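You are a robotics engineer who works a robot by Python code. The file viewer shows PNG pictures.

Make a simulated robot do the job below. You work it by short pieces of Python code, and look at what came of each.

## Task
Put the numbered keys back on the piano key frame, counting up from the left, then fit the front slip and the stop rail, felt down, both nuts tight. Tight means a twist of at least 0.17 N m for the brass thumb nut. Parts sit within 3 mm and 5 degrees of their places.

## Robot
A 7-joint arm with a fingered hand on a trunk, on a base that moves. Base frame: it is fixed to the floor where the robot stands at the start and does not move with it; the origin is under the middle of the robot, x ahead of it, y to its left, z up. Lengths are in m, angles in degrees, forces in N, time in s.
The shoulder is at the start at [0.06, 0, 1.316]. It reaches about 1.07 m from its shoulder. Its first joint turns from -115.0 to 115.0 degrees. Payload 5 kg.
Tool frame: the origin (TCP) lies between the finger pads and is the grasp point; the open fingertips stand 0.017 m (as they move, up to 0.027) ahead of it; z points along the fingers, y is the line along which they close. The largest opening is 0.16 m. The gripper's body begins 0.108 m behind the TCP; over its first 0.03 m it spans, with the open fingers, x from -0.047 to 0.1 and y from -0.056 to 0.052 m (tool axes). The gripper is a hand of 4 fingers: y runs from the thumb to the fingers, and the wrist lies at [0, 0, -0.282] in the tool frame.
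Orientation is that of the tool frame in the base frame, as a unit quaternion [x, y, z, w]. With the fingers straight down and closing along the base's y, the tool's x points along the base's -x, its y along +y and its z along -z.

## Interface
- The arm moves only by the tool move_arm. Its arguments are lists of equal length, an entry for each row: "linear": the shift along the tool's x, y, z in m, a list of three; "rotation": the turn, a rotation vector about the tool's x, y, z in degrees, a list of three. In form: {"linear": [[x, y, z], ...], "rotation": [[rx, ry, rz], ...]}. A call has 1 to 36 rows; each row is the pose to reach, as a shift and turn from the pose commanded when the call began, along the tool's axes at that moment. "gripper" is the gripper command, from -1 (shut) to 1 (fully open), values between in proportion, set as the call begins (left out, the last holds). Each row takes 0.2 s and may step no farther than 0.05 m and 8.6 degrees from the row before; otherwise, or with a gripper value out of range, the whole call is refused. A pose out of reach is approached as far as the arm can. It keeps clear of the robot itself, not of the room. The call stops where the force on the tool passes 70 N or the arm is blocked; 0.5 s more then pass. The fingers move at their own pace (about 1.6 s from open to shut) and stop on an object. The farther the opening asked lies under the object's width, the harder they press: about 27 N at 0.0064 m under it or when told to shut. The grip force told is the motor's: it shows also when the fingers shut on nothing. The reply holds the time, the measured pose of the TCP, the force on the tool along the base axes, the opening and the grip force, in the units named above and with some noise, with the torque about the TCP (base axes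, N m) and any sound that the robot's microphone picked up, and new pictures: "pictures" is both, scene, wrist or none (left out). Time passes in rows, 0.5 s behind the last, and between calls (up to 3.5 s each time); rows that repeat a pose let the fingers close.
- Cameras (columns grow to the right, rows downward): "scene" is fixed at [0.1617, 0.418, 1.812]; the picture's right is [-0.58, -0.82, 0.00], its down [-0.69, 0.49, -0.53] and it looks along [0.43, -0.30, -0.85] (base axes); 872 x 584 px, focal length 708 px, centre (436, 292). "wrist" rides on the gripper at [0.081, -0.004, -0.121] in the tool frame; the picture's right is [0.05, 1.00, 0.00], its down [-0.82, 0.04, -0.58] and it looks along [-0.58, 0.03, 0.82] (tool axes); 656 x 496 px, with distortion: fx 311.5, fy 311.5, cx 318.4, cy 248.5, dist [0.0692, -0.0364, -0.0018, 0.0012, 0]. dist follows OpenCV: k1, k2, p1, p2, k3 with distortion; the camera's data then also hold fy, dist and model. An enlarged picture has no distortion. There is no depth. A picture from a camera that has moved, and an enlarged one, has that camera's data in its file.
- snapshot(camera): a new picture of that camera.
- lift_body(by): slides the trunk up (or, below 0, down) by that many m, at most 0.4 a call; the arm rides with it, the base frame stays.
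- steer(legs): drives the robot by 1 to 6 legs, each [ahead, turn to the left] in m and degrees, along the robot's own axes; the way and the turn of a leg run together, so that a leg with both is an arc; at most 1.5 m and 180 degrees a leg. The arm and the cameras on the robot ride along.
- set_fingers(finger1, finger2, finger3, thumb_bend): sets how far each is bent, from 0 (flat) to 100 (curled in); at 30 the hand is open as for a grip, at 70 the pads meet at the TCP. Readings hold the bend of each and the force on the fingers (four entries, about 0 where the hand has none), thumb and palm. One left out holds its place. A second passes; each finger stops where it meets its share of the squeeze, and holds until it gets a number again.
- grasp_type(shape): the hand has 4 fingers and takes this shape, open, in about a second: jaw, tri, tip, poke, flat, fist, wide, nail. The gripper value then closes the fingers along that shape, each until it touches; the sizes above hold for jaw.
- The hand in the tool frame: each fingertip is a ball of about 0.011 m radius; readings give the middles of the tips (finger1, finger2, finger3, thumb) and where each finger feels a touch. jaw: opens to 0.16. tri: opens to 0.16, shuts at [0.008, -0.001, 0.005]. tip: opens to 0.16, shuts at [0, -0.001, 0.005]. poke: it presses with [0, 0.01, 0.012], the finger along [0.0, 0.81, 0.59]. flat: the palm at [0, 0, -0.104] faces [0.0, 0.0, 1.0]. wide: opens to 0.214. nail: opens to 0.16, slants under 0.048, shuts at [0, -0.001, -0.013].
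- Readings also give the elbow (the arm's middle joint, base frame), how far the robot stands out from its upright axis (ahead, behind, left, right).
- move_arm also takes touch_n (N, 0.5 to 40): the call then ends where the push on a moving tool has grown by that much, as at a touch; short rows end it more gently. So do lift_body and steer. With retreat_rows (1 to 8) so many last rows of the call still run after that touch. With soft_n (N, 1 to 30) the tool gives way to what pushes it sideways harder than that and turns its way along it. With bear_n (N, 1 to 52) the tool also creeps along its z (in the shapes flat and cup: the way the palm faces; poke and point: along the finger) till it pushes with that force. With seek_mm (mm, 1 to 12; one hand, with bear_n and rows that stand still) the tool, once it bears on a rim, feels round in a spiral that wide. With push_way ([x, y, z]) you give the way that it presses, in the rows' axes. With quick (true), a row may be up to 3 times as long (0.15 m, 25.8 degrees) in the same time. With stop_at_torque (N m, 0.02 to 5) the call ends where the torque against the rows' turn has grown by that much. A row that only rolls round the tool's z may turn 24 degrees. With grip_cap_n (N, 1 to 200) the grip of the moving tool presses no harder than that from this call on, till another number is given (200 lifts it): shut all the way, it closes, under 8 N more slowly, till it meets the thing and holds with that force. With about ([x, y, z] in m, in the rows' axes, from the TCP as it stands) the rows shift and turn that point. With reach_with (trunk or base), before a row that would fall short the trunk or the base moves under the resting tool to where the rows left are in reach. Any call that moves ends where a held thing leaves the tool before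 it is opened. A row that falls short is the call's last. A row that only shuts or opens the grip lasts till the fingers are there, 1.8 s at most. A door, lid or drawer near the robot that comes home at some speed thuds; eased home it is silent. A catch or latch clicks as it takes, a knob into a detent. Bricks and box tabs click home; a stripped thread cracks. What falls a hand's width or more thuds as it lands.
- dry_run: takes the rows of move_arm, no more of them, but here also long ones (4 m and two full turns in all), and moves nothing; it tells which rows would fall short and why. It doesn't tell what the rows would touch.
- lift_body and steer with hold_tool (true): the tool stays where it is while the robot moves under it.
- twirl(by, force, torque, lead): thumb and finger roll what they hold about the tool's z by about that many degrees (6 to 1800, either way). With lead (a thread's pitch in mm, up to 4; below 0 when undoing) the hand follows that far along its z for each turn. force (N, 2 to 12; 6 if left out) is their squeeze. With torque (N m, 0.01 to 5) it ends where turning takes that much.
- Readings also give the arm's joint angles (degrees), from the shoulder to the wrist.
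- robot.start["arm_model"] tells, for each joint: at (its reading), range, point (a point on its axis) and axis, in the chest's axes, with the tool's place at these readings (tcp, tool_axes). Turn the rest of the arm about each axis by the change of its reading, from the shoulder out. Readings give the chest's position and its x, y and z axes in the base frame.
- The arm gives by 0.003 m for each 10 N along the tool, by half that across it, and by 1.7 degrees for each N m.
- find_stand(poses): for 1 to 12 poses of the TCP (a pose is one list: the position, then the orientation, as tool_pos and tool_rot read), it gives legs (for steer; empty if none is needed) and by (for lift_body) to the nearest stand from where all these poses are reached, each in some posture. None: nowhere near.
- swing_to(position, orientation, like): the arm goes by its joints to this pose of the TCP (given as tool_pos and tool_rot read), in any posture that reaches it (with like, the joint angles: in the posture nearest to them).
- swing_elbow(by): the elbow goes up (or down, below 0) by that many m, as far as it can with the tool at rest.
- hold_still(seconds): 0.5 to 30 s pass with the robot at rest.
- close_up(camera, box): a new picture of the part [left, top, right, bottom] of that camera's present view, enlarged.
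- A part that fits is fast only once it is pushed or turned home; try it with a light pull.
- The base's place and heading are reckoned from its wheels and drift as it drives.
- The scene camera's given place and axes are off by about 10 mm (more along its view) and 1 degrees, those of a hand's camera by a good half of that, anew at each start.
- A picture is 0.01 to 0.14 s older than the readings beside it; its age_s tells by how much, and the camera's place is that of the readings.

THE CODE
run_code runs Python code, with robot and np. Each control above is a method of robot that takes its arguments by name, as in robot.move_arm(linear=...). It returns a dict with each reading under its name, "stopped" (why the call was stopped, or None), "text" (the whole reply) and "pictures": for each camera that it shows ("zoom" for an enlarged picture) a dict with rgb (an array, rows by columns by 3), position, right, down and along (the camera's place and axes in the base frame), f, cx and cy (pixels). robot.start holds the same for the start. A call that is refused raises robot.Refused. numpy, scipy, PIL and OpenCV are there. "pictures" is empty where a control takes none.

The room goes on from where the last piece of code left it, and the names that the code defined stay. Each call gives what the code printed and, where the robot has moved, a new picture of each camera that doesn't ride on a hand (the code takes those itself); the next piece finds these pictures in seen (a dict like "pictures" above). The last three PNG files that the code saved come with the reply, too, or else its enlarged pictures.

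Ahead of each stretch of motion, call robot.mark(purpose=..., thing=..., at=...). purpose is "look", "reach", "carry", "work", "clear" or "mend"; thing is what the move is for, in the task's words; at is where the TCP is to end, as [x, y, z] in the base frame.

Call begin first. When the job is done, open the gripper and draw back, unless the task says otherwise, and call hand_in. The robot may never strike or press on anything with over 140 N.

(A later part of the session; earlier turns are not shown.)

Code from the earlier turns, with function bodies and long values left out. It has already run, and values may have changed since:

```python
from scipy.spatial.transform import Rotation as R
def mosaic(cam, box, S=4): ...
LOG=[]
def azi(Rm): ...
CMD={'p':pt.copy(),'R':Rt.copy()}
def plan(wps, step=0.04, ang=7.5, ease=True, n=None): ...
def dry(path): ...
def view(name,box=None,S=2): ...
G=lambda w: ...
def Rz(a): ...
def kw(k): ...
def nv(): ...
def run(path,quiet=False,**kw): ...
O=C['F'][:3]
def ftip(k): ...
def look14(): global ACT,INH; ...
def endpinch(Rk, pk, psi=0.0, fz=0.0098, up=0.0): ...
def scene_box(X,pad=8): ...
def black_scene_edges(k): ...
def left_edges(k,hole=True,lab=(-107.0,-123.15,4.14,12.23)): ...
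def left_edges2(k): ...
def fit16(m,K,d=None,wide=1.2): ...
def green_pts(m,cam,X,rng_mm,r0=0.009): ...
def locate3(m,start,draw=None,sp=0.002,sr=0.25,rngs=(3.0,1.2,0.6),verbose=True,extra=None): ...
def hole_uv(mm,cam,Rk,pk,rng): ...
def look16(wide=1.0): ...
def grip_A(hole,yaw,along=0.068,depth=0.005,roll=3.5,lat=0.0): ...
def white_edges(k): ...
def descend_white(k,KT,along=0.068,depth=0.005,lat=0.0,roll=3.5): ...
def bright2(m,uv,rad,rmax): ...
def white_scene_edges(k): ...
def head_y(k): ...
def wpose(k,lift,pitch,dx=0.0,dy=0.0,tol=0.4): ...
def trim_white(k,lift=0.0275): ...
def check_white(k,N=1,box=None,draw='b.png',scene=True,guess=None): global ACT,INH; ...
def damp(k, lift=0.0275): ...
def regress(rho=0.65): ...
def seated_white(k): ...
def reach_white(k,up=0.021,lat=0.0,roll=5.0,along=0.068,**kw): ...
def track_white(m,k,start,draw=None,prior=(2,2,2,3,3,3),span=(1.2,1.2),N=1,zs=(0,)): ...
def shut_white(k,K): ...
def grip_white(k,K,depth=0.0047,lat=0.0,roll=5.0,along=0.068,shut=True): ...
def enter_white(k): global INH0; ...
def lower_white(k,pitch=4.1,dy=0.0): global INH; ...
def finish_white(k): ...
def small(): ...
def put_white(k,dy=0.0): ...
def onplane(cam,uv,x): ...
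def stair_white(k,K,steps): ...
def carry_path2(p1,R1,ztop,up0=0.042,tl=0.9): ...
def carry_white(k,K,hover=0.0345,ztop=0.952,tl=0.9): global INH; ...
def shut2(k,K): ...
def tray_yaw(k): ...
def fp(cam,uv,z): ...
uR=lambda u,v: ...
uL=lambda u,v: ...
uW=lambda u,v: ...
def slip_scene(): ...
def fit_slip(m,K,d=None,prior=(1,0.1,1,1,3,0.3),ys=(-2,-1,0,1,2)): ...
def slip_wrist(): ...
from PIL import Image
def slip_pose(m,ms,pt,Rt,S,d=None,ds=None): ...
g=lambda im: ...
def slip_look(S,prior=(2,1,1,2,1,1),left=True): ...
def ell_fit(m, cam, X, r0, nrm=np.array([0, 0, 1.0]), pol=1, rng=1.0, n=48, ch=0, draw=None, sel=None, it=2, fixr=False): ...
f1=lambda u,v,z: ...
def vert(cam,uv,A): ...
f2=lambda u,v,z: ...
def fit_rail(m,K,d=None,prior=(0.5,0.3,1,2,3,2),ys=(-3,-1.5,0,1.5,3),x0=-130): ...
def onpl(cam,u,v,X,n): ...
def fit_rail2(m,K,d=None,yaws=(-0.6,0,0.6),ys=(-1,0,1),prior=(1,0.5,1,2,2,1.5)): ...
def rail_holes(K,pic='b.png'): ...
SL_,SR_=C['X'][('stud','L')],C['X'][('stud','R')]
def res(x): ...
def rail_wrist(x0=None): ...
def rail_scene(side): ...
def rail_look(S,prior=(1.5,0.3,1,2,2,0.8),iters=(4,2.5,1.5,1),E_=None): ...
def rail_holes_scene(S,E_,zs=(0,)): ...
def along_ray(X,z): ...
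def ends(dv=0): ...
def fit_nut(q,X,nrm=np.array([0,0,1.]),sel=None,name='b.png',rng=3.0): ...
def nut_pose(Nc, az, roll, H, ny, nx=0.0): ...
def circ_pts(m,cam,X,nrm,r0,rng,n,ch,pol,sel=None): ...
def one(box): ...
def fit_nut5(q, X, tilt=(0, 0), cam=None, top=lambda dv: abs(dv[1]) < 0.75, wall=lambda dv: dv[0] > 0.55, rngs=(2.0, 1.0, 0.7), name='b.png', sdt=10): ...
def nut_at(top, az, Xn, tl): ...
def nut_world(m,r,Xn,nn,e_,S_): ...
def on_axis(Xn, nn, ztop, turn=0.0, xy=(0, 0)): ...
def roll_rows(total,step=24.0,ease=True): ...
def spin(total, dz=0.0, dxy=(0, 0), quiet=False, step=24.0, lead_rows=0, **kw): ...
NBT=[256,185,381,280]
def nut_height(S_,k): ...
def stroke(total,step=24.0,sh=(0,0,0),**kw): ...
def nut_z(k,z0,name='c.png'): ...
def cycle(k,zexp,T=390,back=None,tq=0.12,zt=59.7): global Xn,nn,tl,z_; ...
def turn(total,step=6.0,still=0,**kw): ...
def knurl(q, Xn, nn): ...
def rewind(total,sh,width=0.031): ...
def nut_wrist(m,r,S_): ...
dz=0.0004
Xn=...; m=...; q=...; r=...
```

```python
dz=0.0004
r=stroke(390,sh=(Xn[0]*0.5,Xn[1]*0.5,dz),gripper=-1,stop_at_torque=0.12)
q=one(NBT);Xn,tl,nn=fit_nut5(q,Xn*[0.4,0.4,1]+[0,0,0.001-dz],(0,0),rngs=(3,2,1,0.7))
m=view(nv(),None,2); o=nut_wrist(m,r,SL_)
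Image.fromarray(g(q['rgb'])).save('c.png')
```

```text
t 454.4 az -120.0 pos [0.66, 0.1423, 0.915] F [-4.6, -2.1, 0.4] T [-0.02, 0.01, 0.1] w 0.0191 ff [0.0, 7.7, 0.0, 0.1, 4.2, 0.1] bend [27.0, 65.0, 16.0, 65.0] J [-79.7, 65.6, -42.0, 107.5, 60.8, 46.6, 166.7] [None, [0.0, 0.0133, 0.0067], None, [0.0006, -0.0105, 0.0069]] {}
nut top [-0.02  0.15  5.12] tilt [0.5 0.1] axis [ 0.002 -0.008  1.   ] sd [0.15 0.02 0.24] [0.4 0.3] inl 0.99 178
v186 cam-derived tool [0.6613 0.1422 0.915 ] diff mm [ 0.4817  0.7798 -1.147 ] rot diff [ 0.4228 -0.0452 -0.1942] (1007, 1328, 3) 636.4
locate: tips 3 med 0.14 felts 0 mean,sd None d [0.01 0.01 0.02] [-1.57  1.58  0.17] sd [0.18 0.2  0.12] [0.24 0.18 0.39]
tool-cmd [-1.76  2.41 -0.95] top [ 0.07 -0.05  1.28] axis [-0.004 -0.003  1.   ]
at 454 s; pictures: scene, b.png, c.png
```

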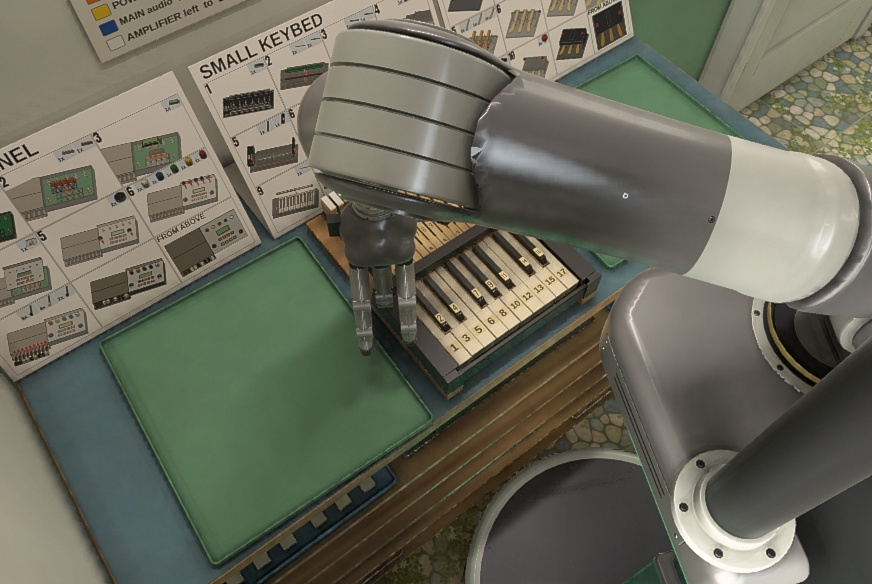

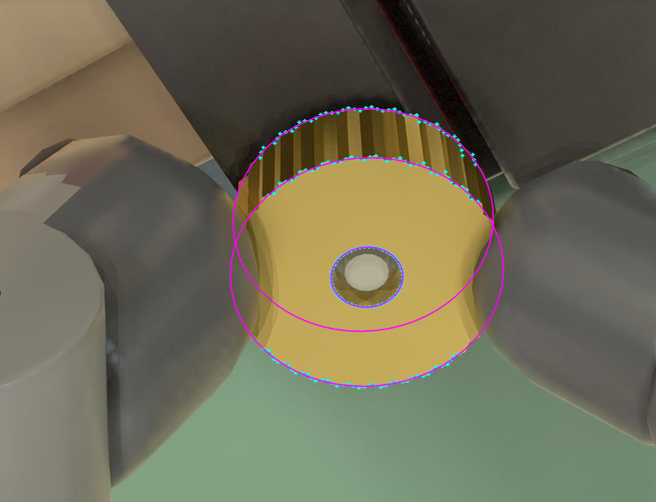

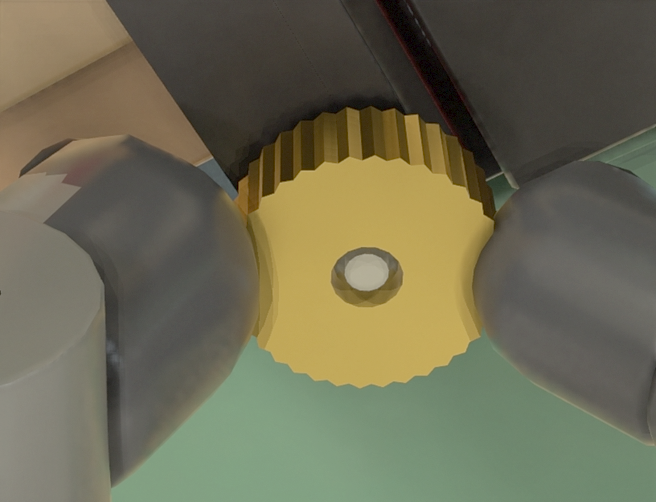

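```python
robot.mark(purpose='work',thing='left thumb nut',at=[float(v) for v in CMD['p']-[0,0,0.004]])
r=rewind(-63,(0.0006,0.0009,Xn[2]-0.0012))
q=one(NBT);Xn,tl,nn=fit_nut5(q,np.array([0,-0.0004,0.0012]),(0,0),rngs=(3,2,1,0.7));print(knurl(q,Xn,nn))
Image.fromarray(g(q['rgb'])).save('c.png')
```

```text
t 458.1 az -57.0 pos [0.6598, 0.1419, 0.9121] F [-0.1, -0.6, -0.2] T [-0.01, 0.01, -0.02] w 0.0318 ff [0.0, 0.0, 0.0, 0.0, 0.0, 0.0] None
nut top [-0.03 -1.52  0.95] tilt [-0.2  0.1] axis [0.002 0.003 1.   ] sd [0.16 0.02 0.23] [0.4 0.3] inl 0.99 179
(36, np.float64(2.11))
at 458 s; pictures: scene, b.png, c.png
```

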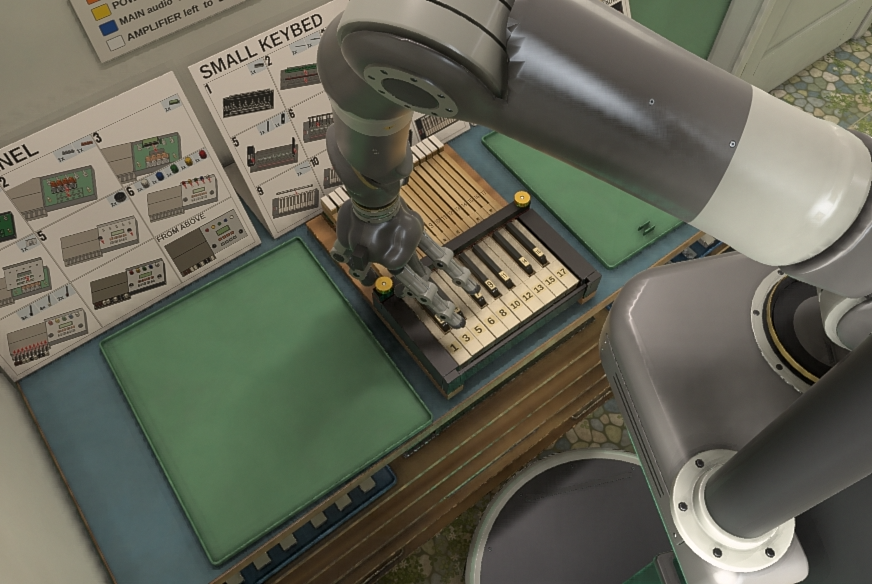

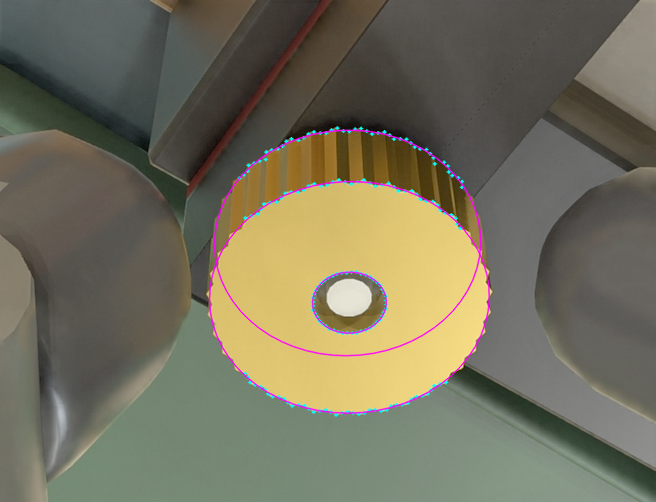

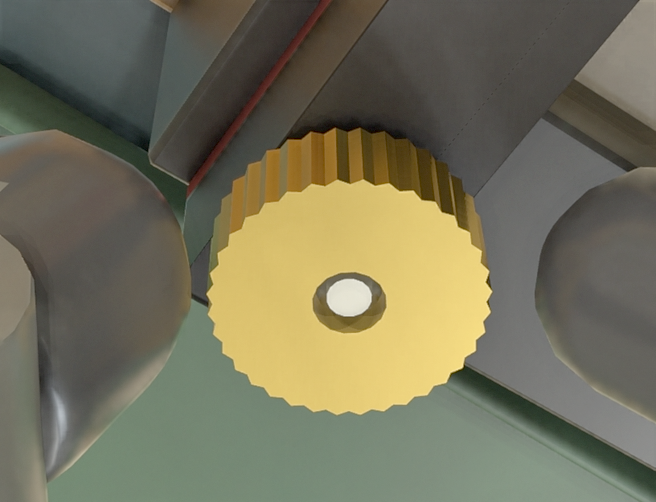

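```python
def tighten(total,sh=(0,0,0),step=3.0,lead=3,still=3,**kw):
    n=int(np.ceil(abs(total)/step));a=[0.0]*lead+list(np.linspace(0,total,n+1)[1:])+[total]*still
    sh=[float(v) for v in sh]
    r=robot.move_arm(linear=[sh]*len(a),rotation=[[0,0,float(x)] for x in a],pictures='none',**kw)
    CMD['p']=CMD['p']+CMD['R']@np.array(sh)
    if r['stopped'] is None: CMD['R']=CMD['R']@Rz(total)
    else:
        print('STOPPED',r['stopped']);Rm_=R.from_quat(r['tool_rot']).as_matrix();D=CMD['R'].T@Rm_;CMD['R']=CMD['R']@Rz(np.degrees(np.arctan2(D[1,0],D[0,0])))
    LOG.append((CMD['p'].copy(),CMD['R'].copy(),{k:v for k,v in r.items() if k!='pictures'}))
    print('t',r['time_s'],'az',round(azi(CMD['R']),1),'pos',r['tool_pos'],'F',r['contact_force'],'T',r['wrist_torque'],'w',r['grip_width'],'ff',r['finger forces'],'bend',r['bend'],'J',r['joint angles'],r.get('touch'),{k:v for k,v in r.items() if k not in robot.start and k not in('text','touch',"joints allow a turn about the tool's z of")})
    return r
r=tighten(60,sh=(0,-0.0009,0),gripper=-1,grip_cap_n=20,stop_at_torque=0.27)
q=one(NBT);Xn,tl,nn=fit_nut5(q,np.array([0,-0.0004,0.001]),(0,0),rngs=(3,2,1,0.7));print(knurl(q,Xn,nn))
Image.fromarray(g(q['rgb'])).save('c.png')
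```

```text
STOPPED stopped in row 25: the torque grew by the amount asked; the commanded pose is now the measured one
t 466.8 az -116.2 pos [0.6603, 0.1419, 0.9116] F [-1.2, -2.2, -0.1] T [0.02, 0.04, 0.24] w 0.0195 ff [0.1, 21.6, 0.0, 0.0, 20.0, 0.1] bend [27.0, 66.0, 26.0, 65.0] J [-79.1, 65.6, -41.0, 107.1, 60.1, 45.6, 163.8] [None, [-0.0027, 0.0118, 0.0062], None, [0.0009, -0.0128, 0.0037]] {'mean force': [-3.27, -2.69, 0.37], 'stopped in row 25': 'the torque grew by the amount asked; the commanded pose is now the measured one'}
nut top [-0.43 -0.27  0.39] tilt [ 0.3 -0. ] axis [-0.001 -0.005  1.   ] sd [0.16 0.02 0.23] [0.4 0.3] inl 0.99 179
(36, np.float64(4.27))
at 467 s; pictures: scene, b.png, c.png
```

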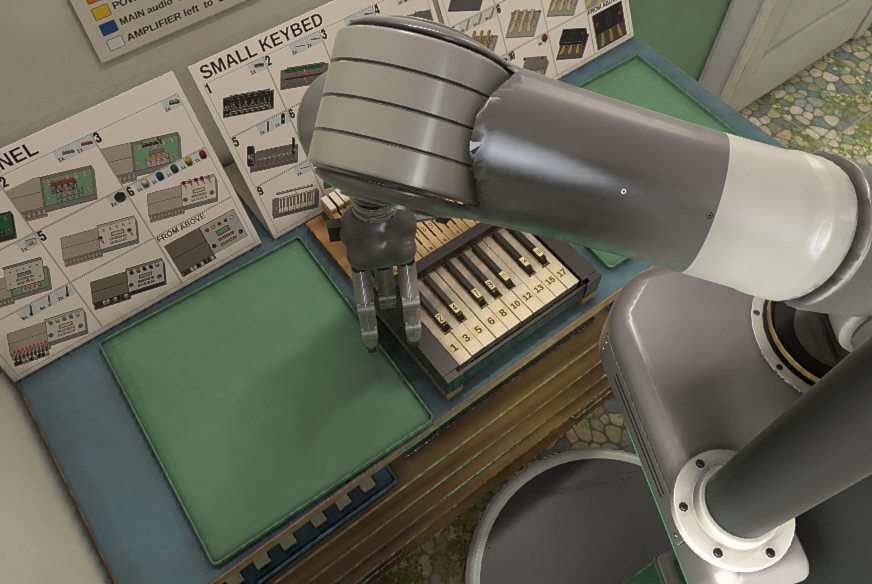

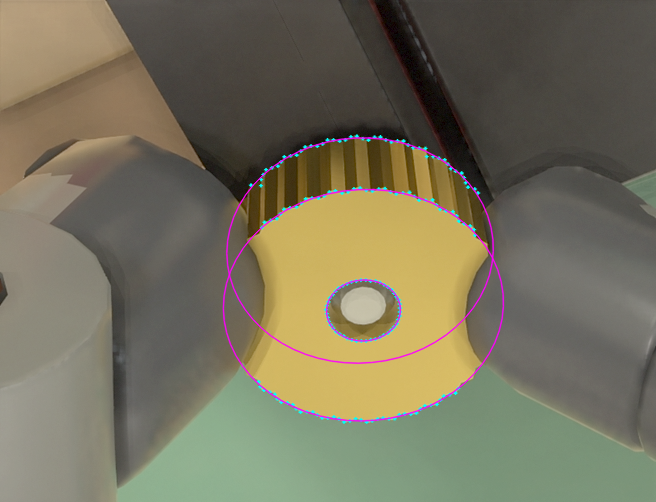

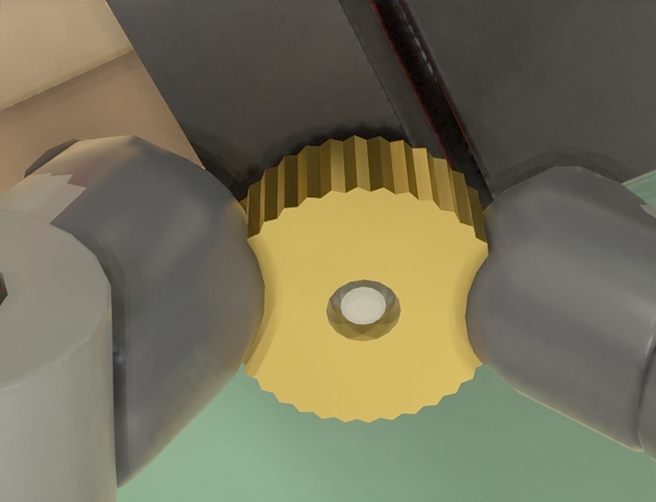

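```python
for p,Rm,rr in LOG[-30:]:
    print(round(rr['time_s'],1),'az',round(azi(Rm),1),'z',round((rr['tool_pos'][2]-O[2])*1e3,1),'y',round(rr['tool_pos'][1],3),'T',rr['wrist_torque'],'F',rr['contact_force'],'w',rr['grip_width'],'ff',rr['finger forces'],'touch',rr.get('touch'),rr['stopped'] and 'STOP')
print(r['fingertips']); print(r['text'])
```

```text
372.7 az -100.9 z 60.1 y -0.126 T [-0.01, 0.0, 0.04] F [-2.1, -0.3, -0.6] w 0.0198 ff [0.0, 5.4, 0.0, 0.0, 3.5, 0.0] touch [None, [0.0001, 0.0112, 0.0061], None, [0.0004, -0.0101, 0.0059]] None
377.8 az -70.9 z 60.4 y -0.126 T [0.01, 0.0, 0.0] F [0.6, -0.3, -0.2] w 0.0296 ff [0.0, 0.0, 0.0, 0.0, 0.0, 0.0] touch None None
382.6 az -100.9 z 60.4 y -0.126 T [-0.03, 0.0, 0.07] F [-2.2, -2.0, 0.2] w 0.0177 ff [0.0, 6.9, 0.0, 0.0, 5.4, 0.1] touch [None, [-0.0021, 0.0121, 0.0067], None, [0.001, -0.0115, 0.0063]] None
383.7 az -130.9 z 61.8 y -0.126 T [0.0, -0.06, 0.11] F [-1.1, -0.9, 0.0] w 0.0178 ff [0.0, 7.0, 0.0, 0.0, 6.5, 0.0] touch [None, [0.0001, 0.0116, 0.0072], None, [0.0004, -0.0119, 0.0063]] None
386.4 az -48.9 z 55.4 y -0.126 T [0.0, 0.01, -0.04] F [0.0, -0.5, 0.0] w 0.0311 ff [0.1, 0.1, 0.0, 0.0, 0.0, 0.0] touch None None
387.9 az -48.9 z 56.4 y -0.128 T [0.02, 0.02, -0.06] F [0.2, 1.7, 0.3] w 0.0194 ff [0.1, 16.9, 0.1, 0.0, 17.1, 0.1] touch [None, [0.0015, 0.012, 0.0062], None, [-0.0014, -0.0121, 0.0038]] None
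394.6 az -114.9 z 56.5 y -0.128 T [0.01, 0.05, 0.19] F [-0.3, -0.6, 0.7] w 0.019 ff [0.0, 18.8, 0.0, 0.0, 19.1, 0.0] touch [None, [-0.001, 0.0123, 0.0056], None, [0.0008, -0.0111, 0.003]] STOP
395.8 az -136.9 z 56.1 y -0.13 T [0.04, 0.22, 0.41] F [-2.9, -4.2, 0.8] w 0.0197 ff [0.0, 24.3, 0.1, 0.1, 20.3, 0.0] touch [None, [-0.0044, 0.0162, 0.0128], None, [0.0001, -0.0112, 0.0039]] None
399.9 az -68.9 z 56.7 y -0.126 T [0.0, 0.01, -0.01] F [0.1, 0.3, -0.6] w 0.0314 ff [0.0, 0.1, 0.0, 0.0, 0.1, 0.0] touch None None
401.2 az -68.9 z 56.7 y -0.126 T [-0.03, 0.04, -0.04] F [-0.1, 0.3, -1.0] w 0.0188 ff [0.0, 17.4, 0.0, 0.0, 17.4, 0.1] touch [None, [0.0013, 0.0114, 0.0059], None, [-0.0006, -0.0111, 0.0043]] None
403.8 az -89.9 z 56.9 y -0.126 T [-0.06, 0.06, 0.27] F [0.1, -1.0, -0.2] w 0.0191 ff [0.0, 20.8, 0.0, 0.0, 20.3, 0.0] touch [None, [-0.0012, 0.0114, 0.0054], None, [0.0023, -0.0116, 0.0038]] None
405.6 az -90.2 z 56.9 y -0.126 T [-0.03, -0.04, -0.01] F [0.1, -0.6, 0.5] w 0.0289 ff [0.0, 0.0, 0.1, 0.1, 0.0, 0.1] touch None None
410.2 az -180.0 z 12.4 y 0.5 T [-0.03, -0.01, -0.02] F [-0.2, 0.3, -0.4] w 0.03 ff [0.0, 0.0, 0.1, 0.1, 0.0, 0.1] touch None None
411.7 az 180.0 z -11.2 y 0.493 T [0.01, -0.01, 0.0] F [0.1, 0.1, -0.7] w 0.0299 ff [0.0, 0.3, 0.1, 0.0, 0.1, 0.1] touch None None
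412.7 az 180.0 z -11.7 y 0.493 T [0.0, -0.02, 0.0] F [0.0, -0.8, 1.2] w 0.0304 ff [0.1, 0.4, 0.1, 0.0, 1.3, 0.1] touch [None, [-0.005, 0.0236, 0.0191], None, [-0.0051, -0.0322, 0.019]] STOP
413.5 az 180.0 z -12.1 y 0.494 T [-0.02, -0.01, 0.01] F [0.6, 0.0, 1.3] w 0.0197 ff [0.1, 1.9, 0.0, 0.0, 2.3, 0.0] touch [None, [-0.0021, 0.014, 0.0097], None, [-0.002, -0.0171, 0.0112]] None
414.6 az 180.0 z -12.6 y 0.492 T [-0.11, 0.04, 0.01] F [-0.4, -0.5, 2.5] w 0.0216 ff [0.0, 5.2, 0.0, 0.1, 8.1, 0.1] touch [None, [-0.001, 0.0123, 0.006], None, [-0.0014, -0.0178, 0.0117]] None
415.7 az 180.0 z 2.0 y 0.493 T [-0.01, 0.01, 0.01] F [0.2, -0.4, -0.9] w 0.0207 ff [0.1, 4.8, 0.0, 0.0, 4.7, 0.0] touch [None, [-0.0011, 0.0115, 0.0061], None, [0.0004, -0.0116, 0.0063]] None
419.1 az -85.0 z 76.1 y 0.144 T [0.0, -0.02, 0.02] F [0.0, 0.7, -1.1] w 0.0206 ff [0.1, 4.7, 0.0, 0.1, 4.5, 0.1] touch [None, [-0.0009, 0.0117, 0.0059], None, [0.0004, -0.0123, 0.0058]] None
420.9 az -85.0 z 63.8 y 0.143 T [0.01, -0.03, -0.02] F [-0.1, -0.3, -2.8] w 0.0201 ff [0.1, 4.5, 0.0, 0.0, 4.3, 0.1] touch [None, [-0.0009, 0.0125, 0.0058], None, [0.0004, -0.0116, 0.0068]] STOP
421.4 az -85.0 z 64.0 y 0.142 T [-0.03, 0.0, 0.0] F [0.3, -1.1, 0.7] w 0.0201 ff [0.0, 5.4, 0.0, 0.1, 5.0, 0.0] touch [None, [-0.0008, 0.0111, 0.006], None, [-0.0003, -0.0124, 0.0061]] None
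425.4 az -120.0 z 62.7 y 0.143 T [-0.04, 0.01, 0.01] F [0.5, 0.5, 0.8] w 0.0193 ff [0.0, 4.3, 0.0, 0.0, 5.1, 0.1] touch [None, [0.0005, 0.0114, 0.0062], None, [0.0, -0.0116, 0.0058]] None
430.5 az -90.0 z 62.4 y 0.142 T [-0.03, -0.02, 0.0] F [-0.1, -0.1, 0.0] w 0.0303 ff [0.1, 0.0, 0.1, 0.0, 0.1, 0.0] touch None None
434.6 az -120.0 z 61.0 y 0.143 T [-0.03, 0.02, 0.0] F [-2.0, -0.2, -0.2] w 0.0197 ff [0.1, 5.4, 0.0, 0.0, 4.3, 0.1] touch [None, [-0.001, 0.0112, 0.0055], None, [0.0014, -0.0108, 0.0051]] None
439.7 az -90.0 z 60.9 y 0.143 T [0.01, 0.02, -0.02] F [0.2, -0.2, 0.1] w 0.0301 ff [0.0, 0.0, 0.0, 0.1, 0.1, 0.0] touch None None
444.5 az -120.0 z 60.8 y 0.143 T [-0.04, 0.03, 0.03] F [-1.3, 0.5, 0.6] w 0.0188 ff [0.0, 5.6, 0.0, 0.0, 4.3, 0.1] touch [None, [0.0012, 0.011, 0.0054], None, [-0.001, -0.0109, 0.006]] None
449.6 az -90.0 z 60.8 y 0.143 T [0.02, -0.02, 0.0] F [0.5, 0.6, 0.6] w 0.0301 ff [0.1, 0.0, 0.0, 0.1, 0.0, 0.1] touch None None
454.4 az -120.0 z 59.9 y 0.142 T [-0.02, 0.01, 0.1] F [-4.6, -2.1, 0.4] w 0.0191 ff [0.0, 7.7, 0.0, 0.1, 4.2, 0.1] touch [None, [0.0, 0.0133, 0.0067], None, [0.0006, -0.0105, 0.0069]] None
458.1 az -57.0 z 57.0 y 0.142 T [-0.01, 0.01, -0.02] F [-0.1, -0.6, -0.2] w 0.0318 ff [0.0, 0.0, 0.0, 0.0, 0.0, 0.0] touch None None
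466.8 az -116.2 z 56.5 y 0.142 T [0.02, 0.04, 0.24] F [-1.2, -2.2, -0.1] w 0.0195 ff [0.1, 21.6, 0.0, 0.0, 20.0, 0.1] touch [None, [-0.0027, 0.0118, 0.0062], None, [0.0009, -0.0128, 0.0037]] STOP
[[0.0303, 0.0951, 0.0043], [-0.0006, 0.0192, 0.0061], [-0.0301, 0.095, 0.0054], [0.0002, -0.0208, 0.0031]]
time_s: 466.8
tool_pos: [0.6603, 0.1419, 0.9116]
tool_rot: [-0.528, 0.849, 0.002, -0.002]
contact_force: [-1.2, -2.2, -0.1]
mean force: [-3.27, -2.69, 0.37]
wrist_torque: [0.02, 0.04, 0.24]
grip_width: 0.0195
gripper_force: 19.7
shape: tip
bend: [27.0, 66.0, 26.0, 65.0]
finger forces: [0.1, 21.6, 0.0, 0.0, 20.0, 0.1]
fingertips: [[0.0303, 0.0951, 0.0043], [-0.0006, 0.0192, 0.0061], [-0.0301, 0.095, 0.0054], [0.0002, -0.0208, 0.0031]]
touch: [-, [-0.0027, 0.0118, 0.0062], -, [0.0009, -0.0128, 0.0037]]
joint angles: [-79.1, 65.6, -41.0, 107.1, 60.1, 45.6, 163.8]
elbow: [0.4225, 0.2416, 1.4885]
joints allow a turn about the tool's z of: [20.0, -360.0]
trunk travel left (down, up): [-0.968, 0.022]
robot x, y, heading: [0.1428, -0.0256, -22.8]
stands out: [0.49, 0.302, 0.443, 0.345]
chest position: [0.1435, -0.0265, 1.3587]
chest axes: [[0.9238, -0.3828, 0.0], [0.3828, 0.9238, 0.0], [0.0, 0.0, 1.0]]
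stopped in row 25: the torque grew by the amount asked; the commanded pose is now the measured one
at 467 s; pictures: none, as the robot has not moved
```

```python
s=robot.snapshot(camera='wrist');print([k for k in s])
Ts=[]
if 'wrist_torque' in s:
    for i in range(8):
        s=robot.snapshot(camera='wrist');Ts.append(s['wrist_torque']);print(s['time_s'],s['wrist_torque'],s['contact_force'],s.get('touch'))
    print(np.mean(Ts,0))
m=view(nv(),None,2); o=nut_wrist(m,r,SL_)
Image.fromarray(g(q['rgb'])).save('c.png')
```

```text
['stopped', 'text', 'taken', 'pictures']
v187 cam-derived tool [0.6594 0.1422 0.91  ] diff mm [-1.0807  0.3865 -2.1383] rot diff [ 0.158   0.1274 -0.0818] (1007, 1328, 3) 636.4
locate: tips 3 med 0.06 felts 0 mean,sd None d [0.01 0.02 0.  ] [-1.43  1.54 -0.23] sd [0.18 0.2  0.12] [0.22 0.16 0.37]
tool-cmd [-2.08  1.76 -1.59] top [-0.02 -0.15  1.45] axis [ 0.001 -0.001  1.   ]
at 467 s; pictures: c.png
```

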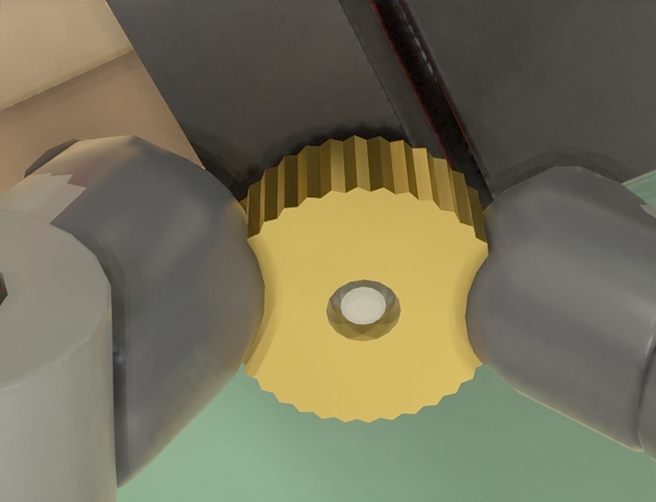

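```python
r=turn(10,2.5,stop_at_torque=0.1)
q=one(NBT);Xn,tl,nn=fit_nut5(q,Xn,(0,0),rngs=(3,2,1,0.7));print(knurl(q,Xn,nn))
Image.fromarray(g(q['rgb'])).save('c.png')
```

```text
t 468.0 az -126.2 pos [0.66, 0.1418, 0.9116] F [-1.3, -1.7, 0.4] T [-0.03, 0.05, 0.34] w 0.0196 ff [0.0, 22.8, 0.0, 0.0, 20.1, 0.0] bend [27.0, 66.0, 26.0, 65.0] J [-82.2, 68.4, -45.2, 107.1, 63.1, 50.4, 170.4] [None, [-0.0025, 0.0119, 0.006], None, [-0.0003, -0.0124, 0.0027]] {}
nut top [-0.7  -0.3   0.47] tilt [ 0.6 -0.2] axis [-0.004 -0.011  1.   ] sd [0.16 0.02 0.23] [0.4 0.3] inl 0.98 178
(36, np.float64(1.58))
at 468 s; pictures: scene, b.png, c.png
```

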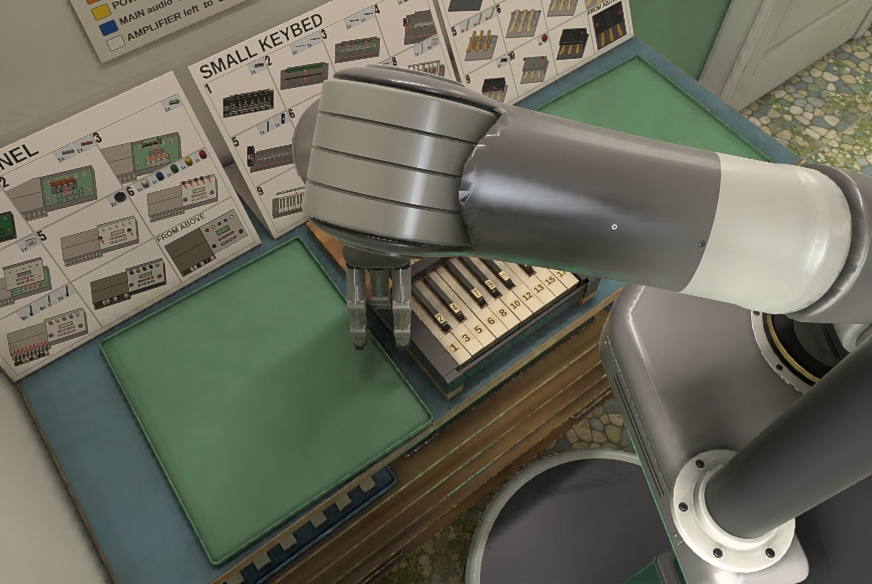

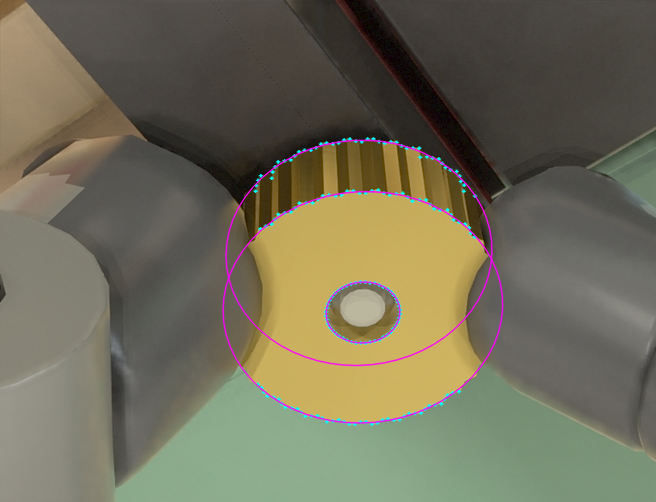

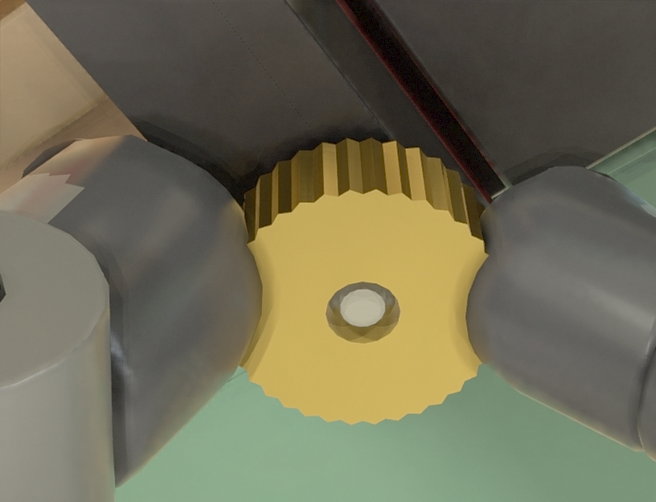

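```python
p0=CMD['p'].copy();R0=CMD['R'].copy()
Rd=lambda az: np.array([[np.cos(np.radians(az)),np.sin(np.radians(az)),0],[np.sin(np.radians(az)),-np.cos(np.radians(az)),0],[0,0,-1.]])
pend=np.array([0.60,-0.24,1.13])
up=[(p0,R0)]+[(p0+[0,0,z],R0@Rz(a)) for z,a in((0.008,0),(0.028,-2),(0.055,-6))]
dry(up)
sv=dict(CMD);CMD['p'],CMD['R']=up[-1]
away=plan([(p0+[-0.015,-0.07,0.135],Rd(-108)),(pend,Rd(-90))],step=0.045)
CMD.update(sv);dry(up+away)
robot.mark(purpose='clear',thing='left thumb nut',at=[float(v) for v in pend])
r=run(up,gripper=G(0.036),grip_cap_n=200,pictures='none')
assert r['stopped'] is None
r=run(away,gripper=1,pictures='none')
m=view(nv(),None,2);Image.fromarray(g(m['rgb'])).save('w.png')
ms=mosaic('scene',[290,120,620,410],4);Image.fromarray(g(ms['rgb'])).save('s.png')
```

```text
4 every row is in reach
fingertips at the last pose, as now bent (base frame): [[0.563, 0.165, 0.961], [0.643, 0.152, 0.96], [0.593, 0.216, 0.961], [0.678, 0.131, 0.963]]
16 every row is in reach
fingertips at the last pose, as now bent (base frame): [[0.501, -0.269, 1.124], [0.577, -0.239, 1.123], [0.501, -0.209, 1.124], [0.617, -0.24, 1.126]]
t 470.1 cmd [0.6605 0.1418 0.9672] -120.24 rows 4 pos [0.6616, 0.1425, 0.9653] F [0.6, -0.2, 0.4] T [0.0, -0.03, 0.01] w 0.0358 ff [0.1, 0.1, 0.0, 0.0, 0.0, 0.0] J7 165.9 {}
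t 473.0 cmd [ 0.6  -0.24  1.13] -90.0 rows 12 pos [0.5932, -0.2389, 1.1291] F [1.1, 0.2, -0.2] T [0.03, -0.05, 0.0] w 0.1586 ff [0.1, 0.0, 0.1, 0.0, 0.0, 0.0] J7 102.3 {}
v188 cam-derived tool [ 0.5934 -0.2386  1.1288] diff mm [-6.5993  1.4122 -1.1656] rot diff [ 0.2277  0.1926 -0.5678] (1007, 1328, 3) 636.4
at 473 s; pictures: scene, w.png, s.png
```

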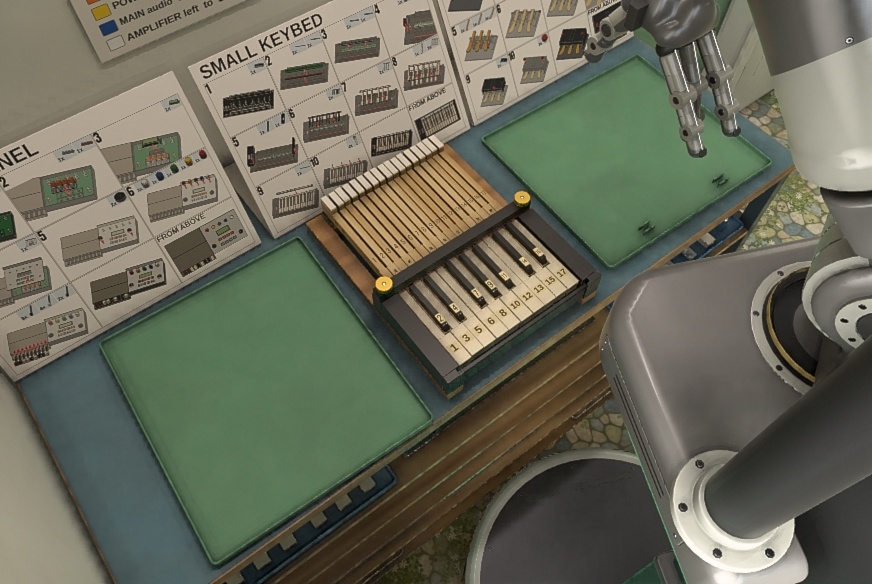

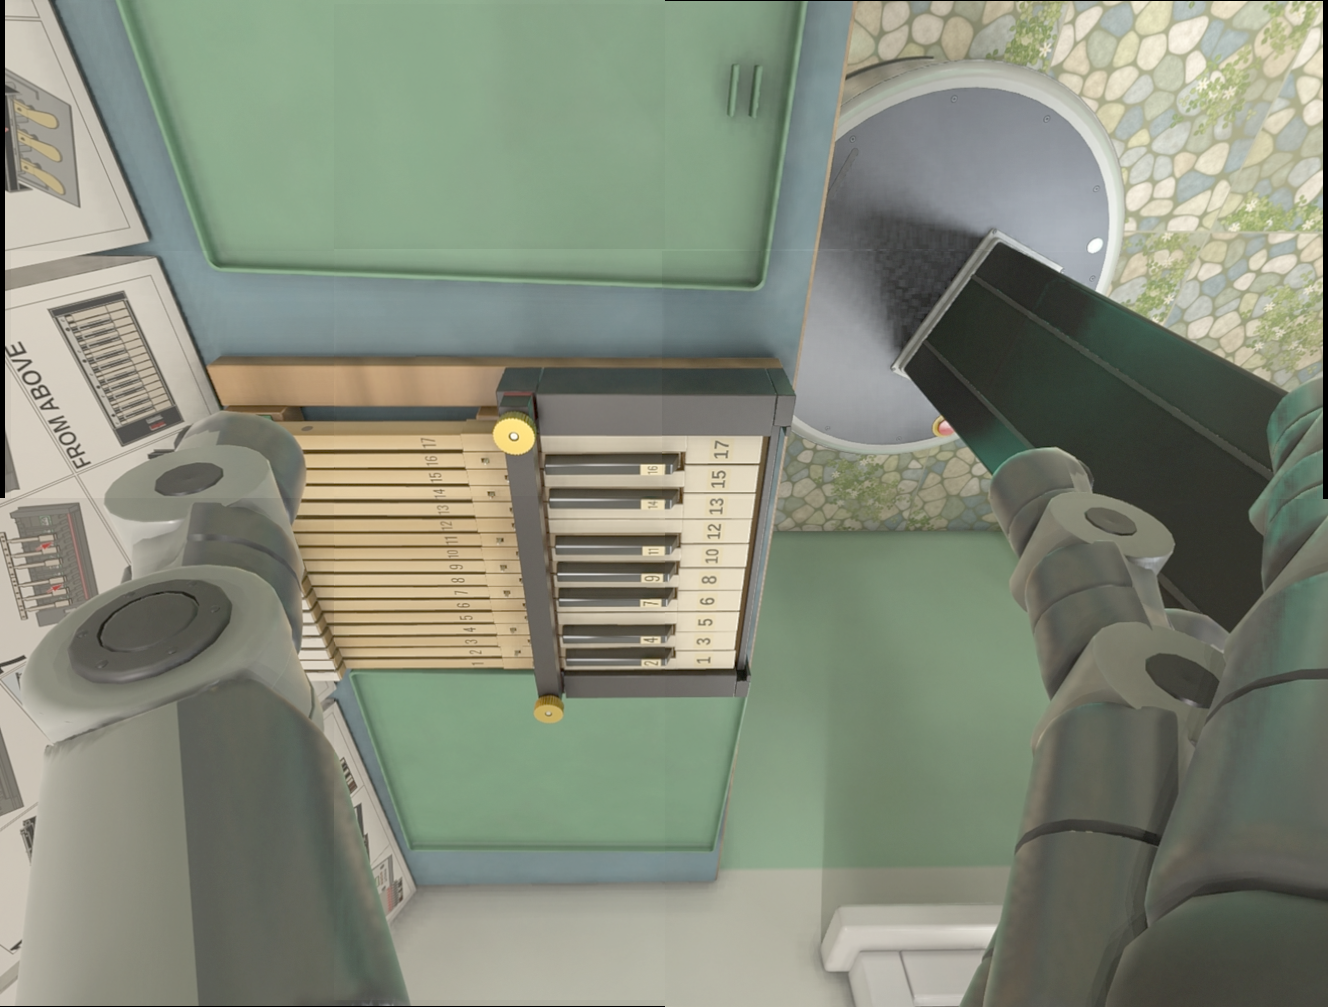

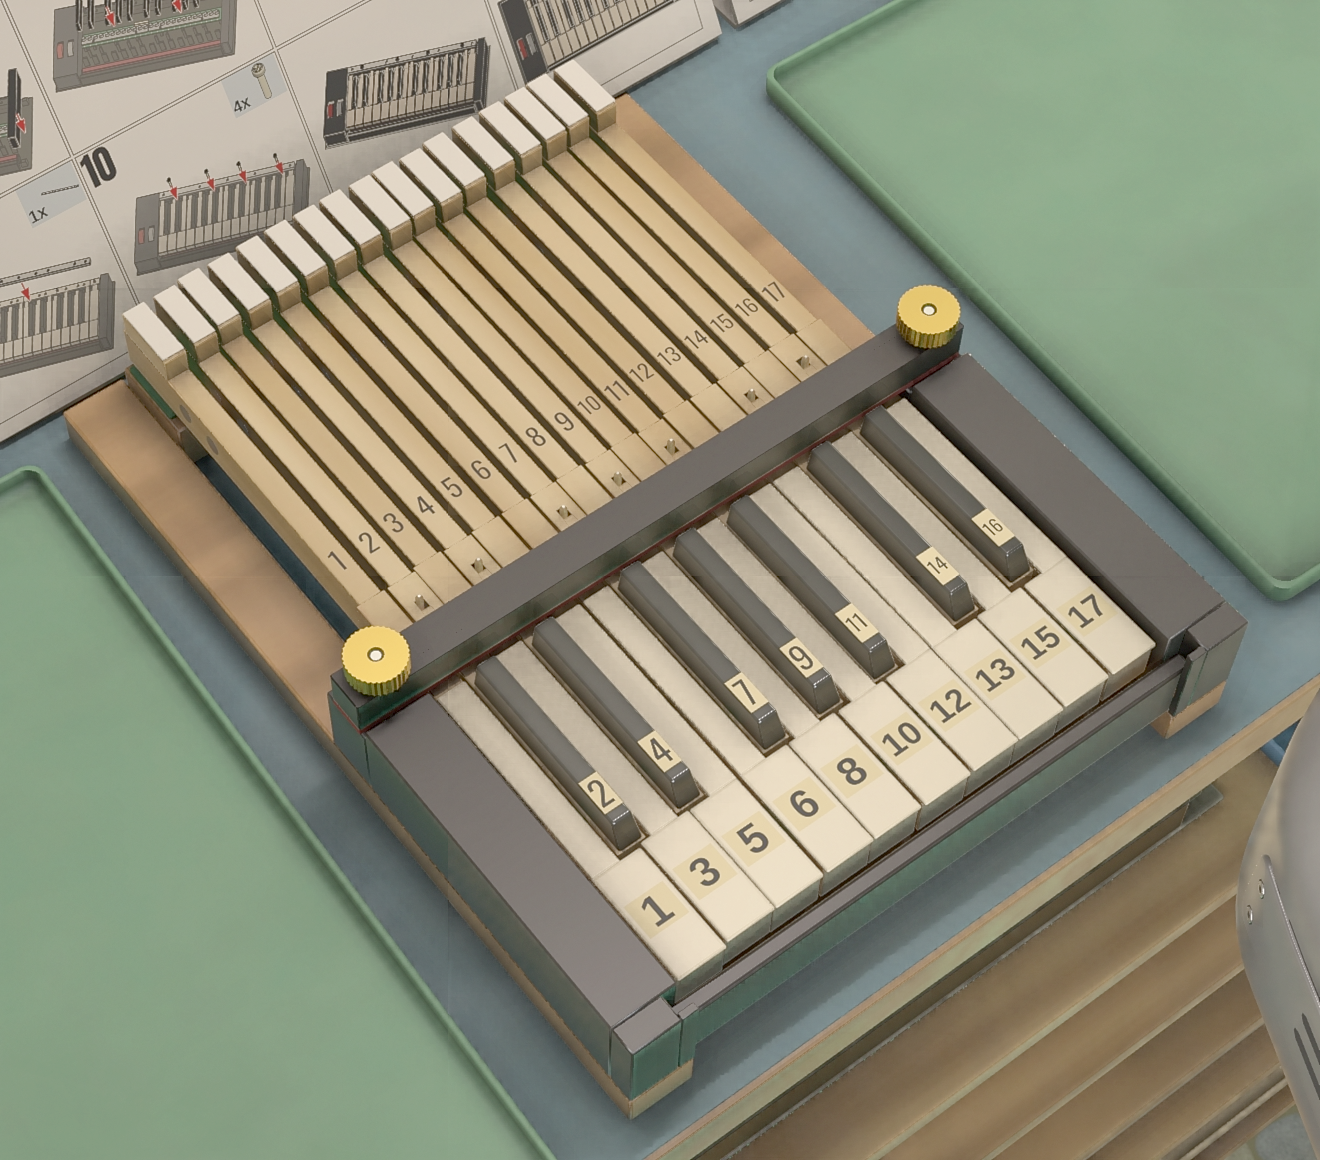

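```python
zl=nut_z(0,1.1,'l.png');zr=nut_z(1,1.1,'r.png')
mw=mosaic('wrist',[230,170,410,370],6);Image.fromarray(g(mw['rgb'])).save('w.png')
```

```text
nut top over stud tip 1.15 mm (miss 0.9 px, res 0.02)
nut top over stud tip 1.04 mm (miss 1.2 px, res 0.02)
at 473 s; pictures: l.png, r.png, w.png
```

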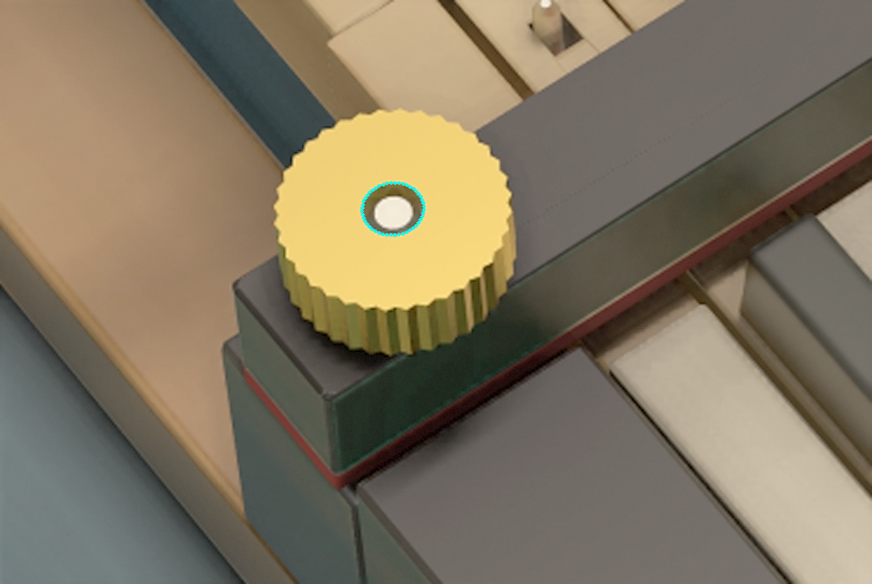

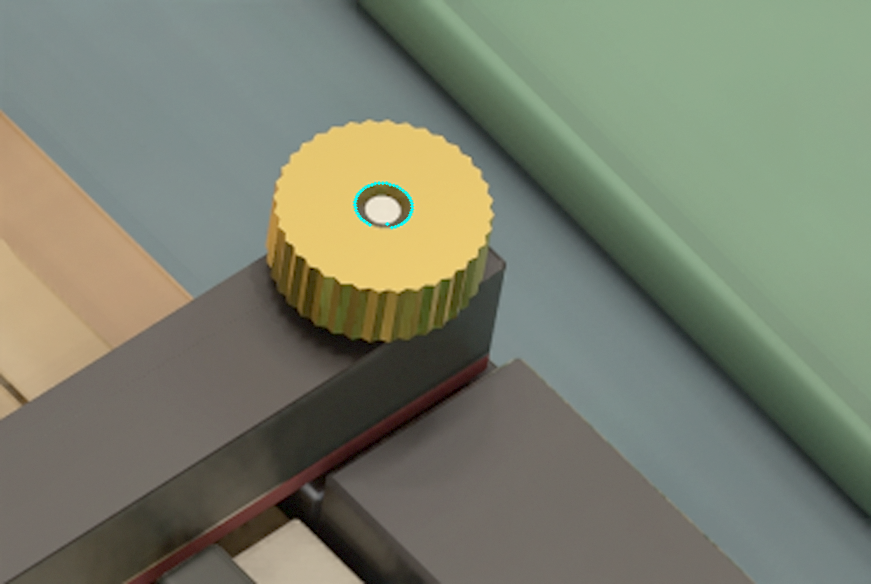

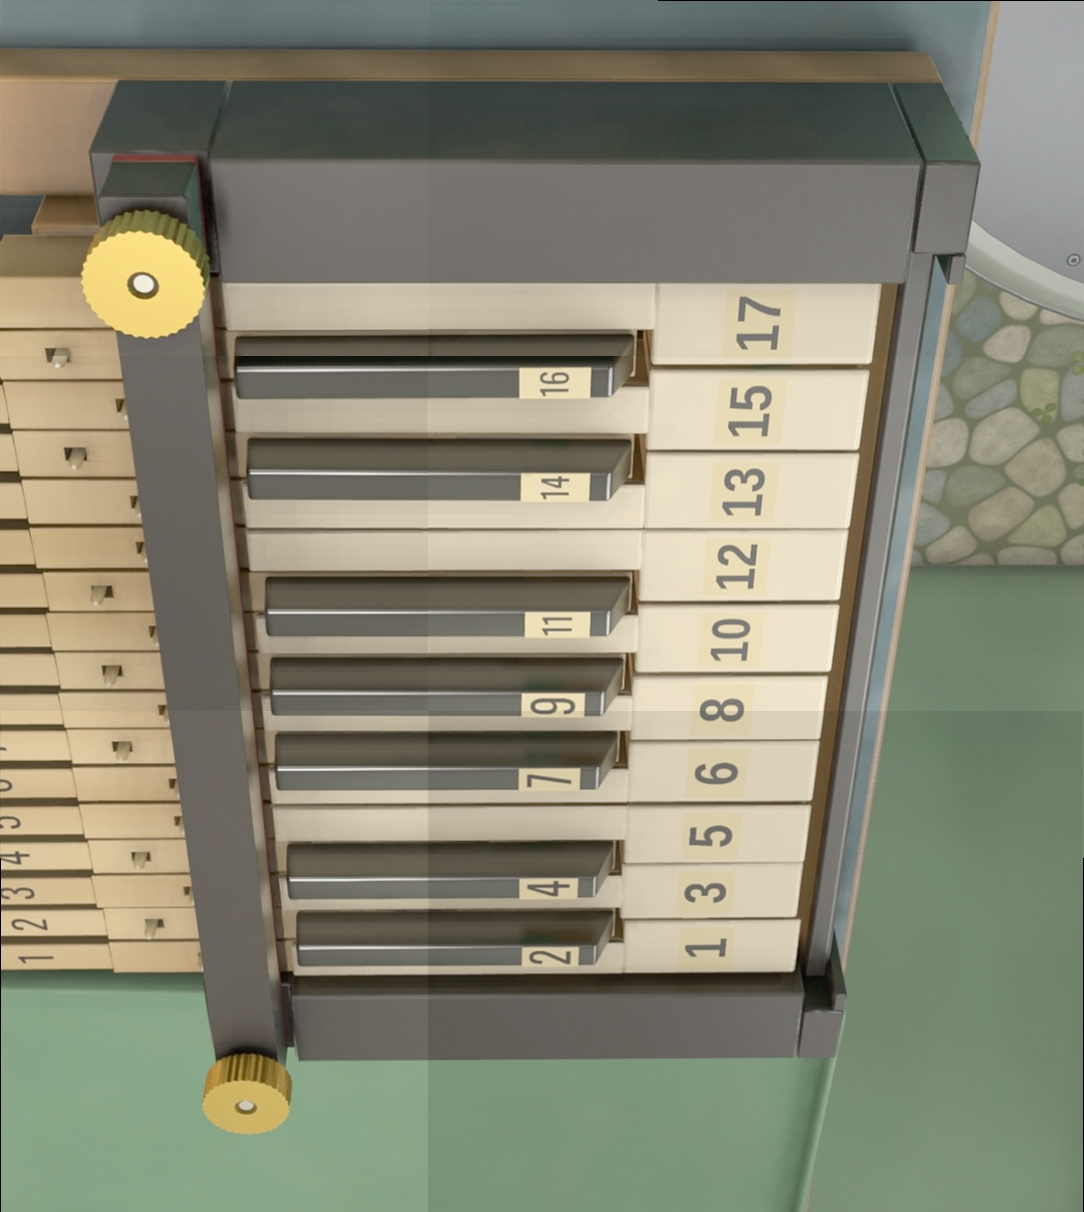

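Request:
hand_in()

```text
Handed in.
```

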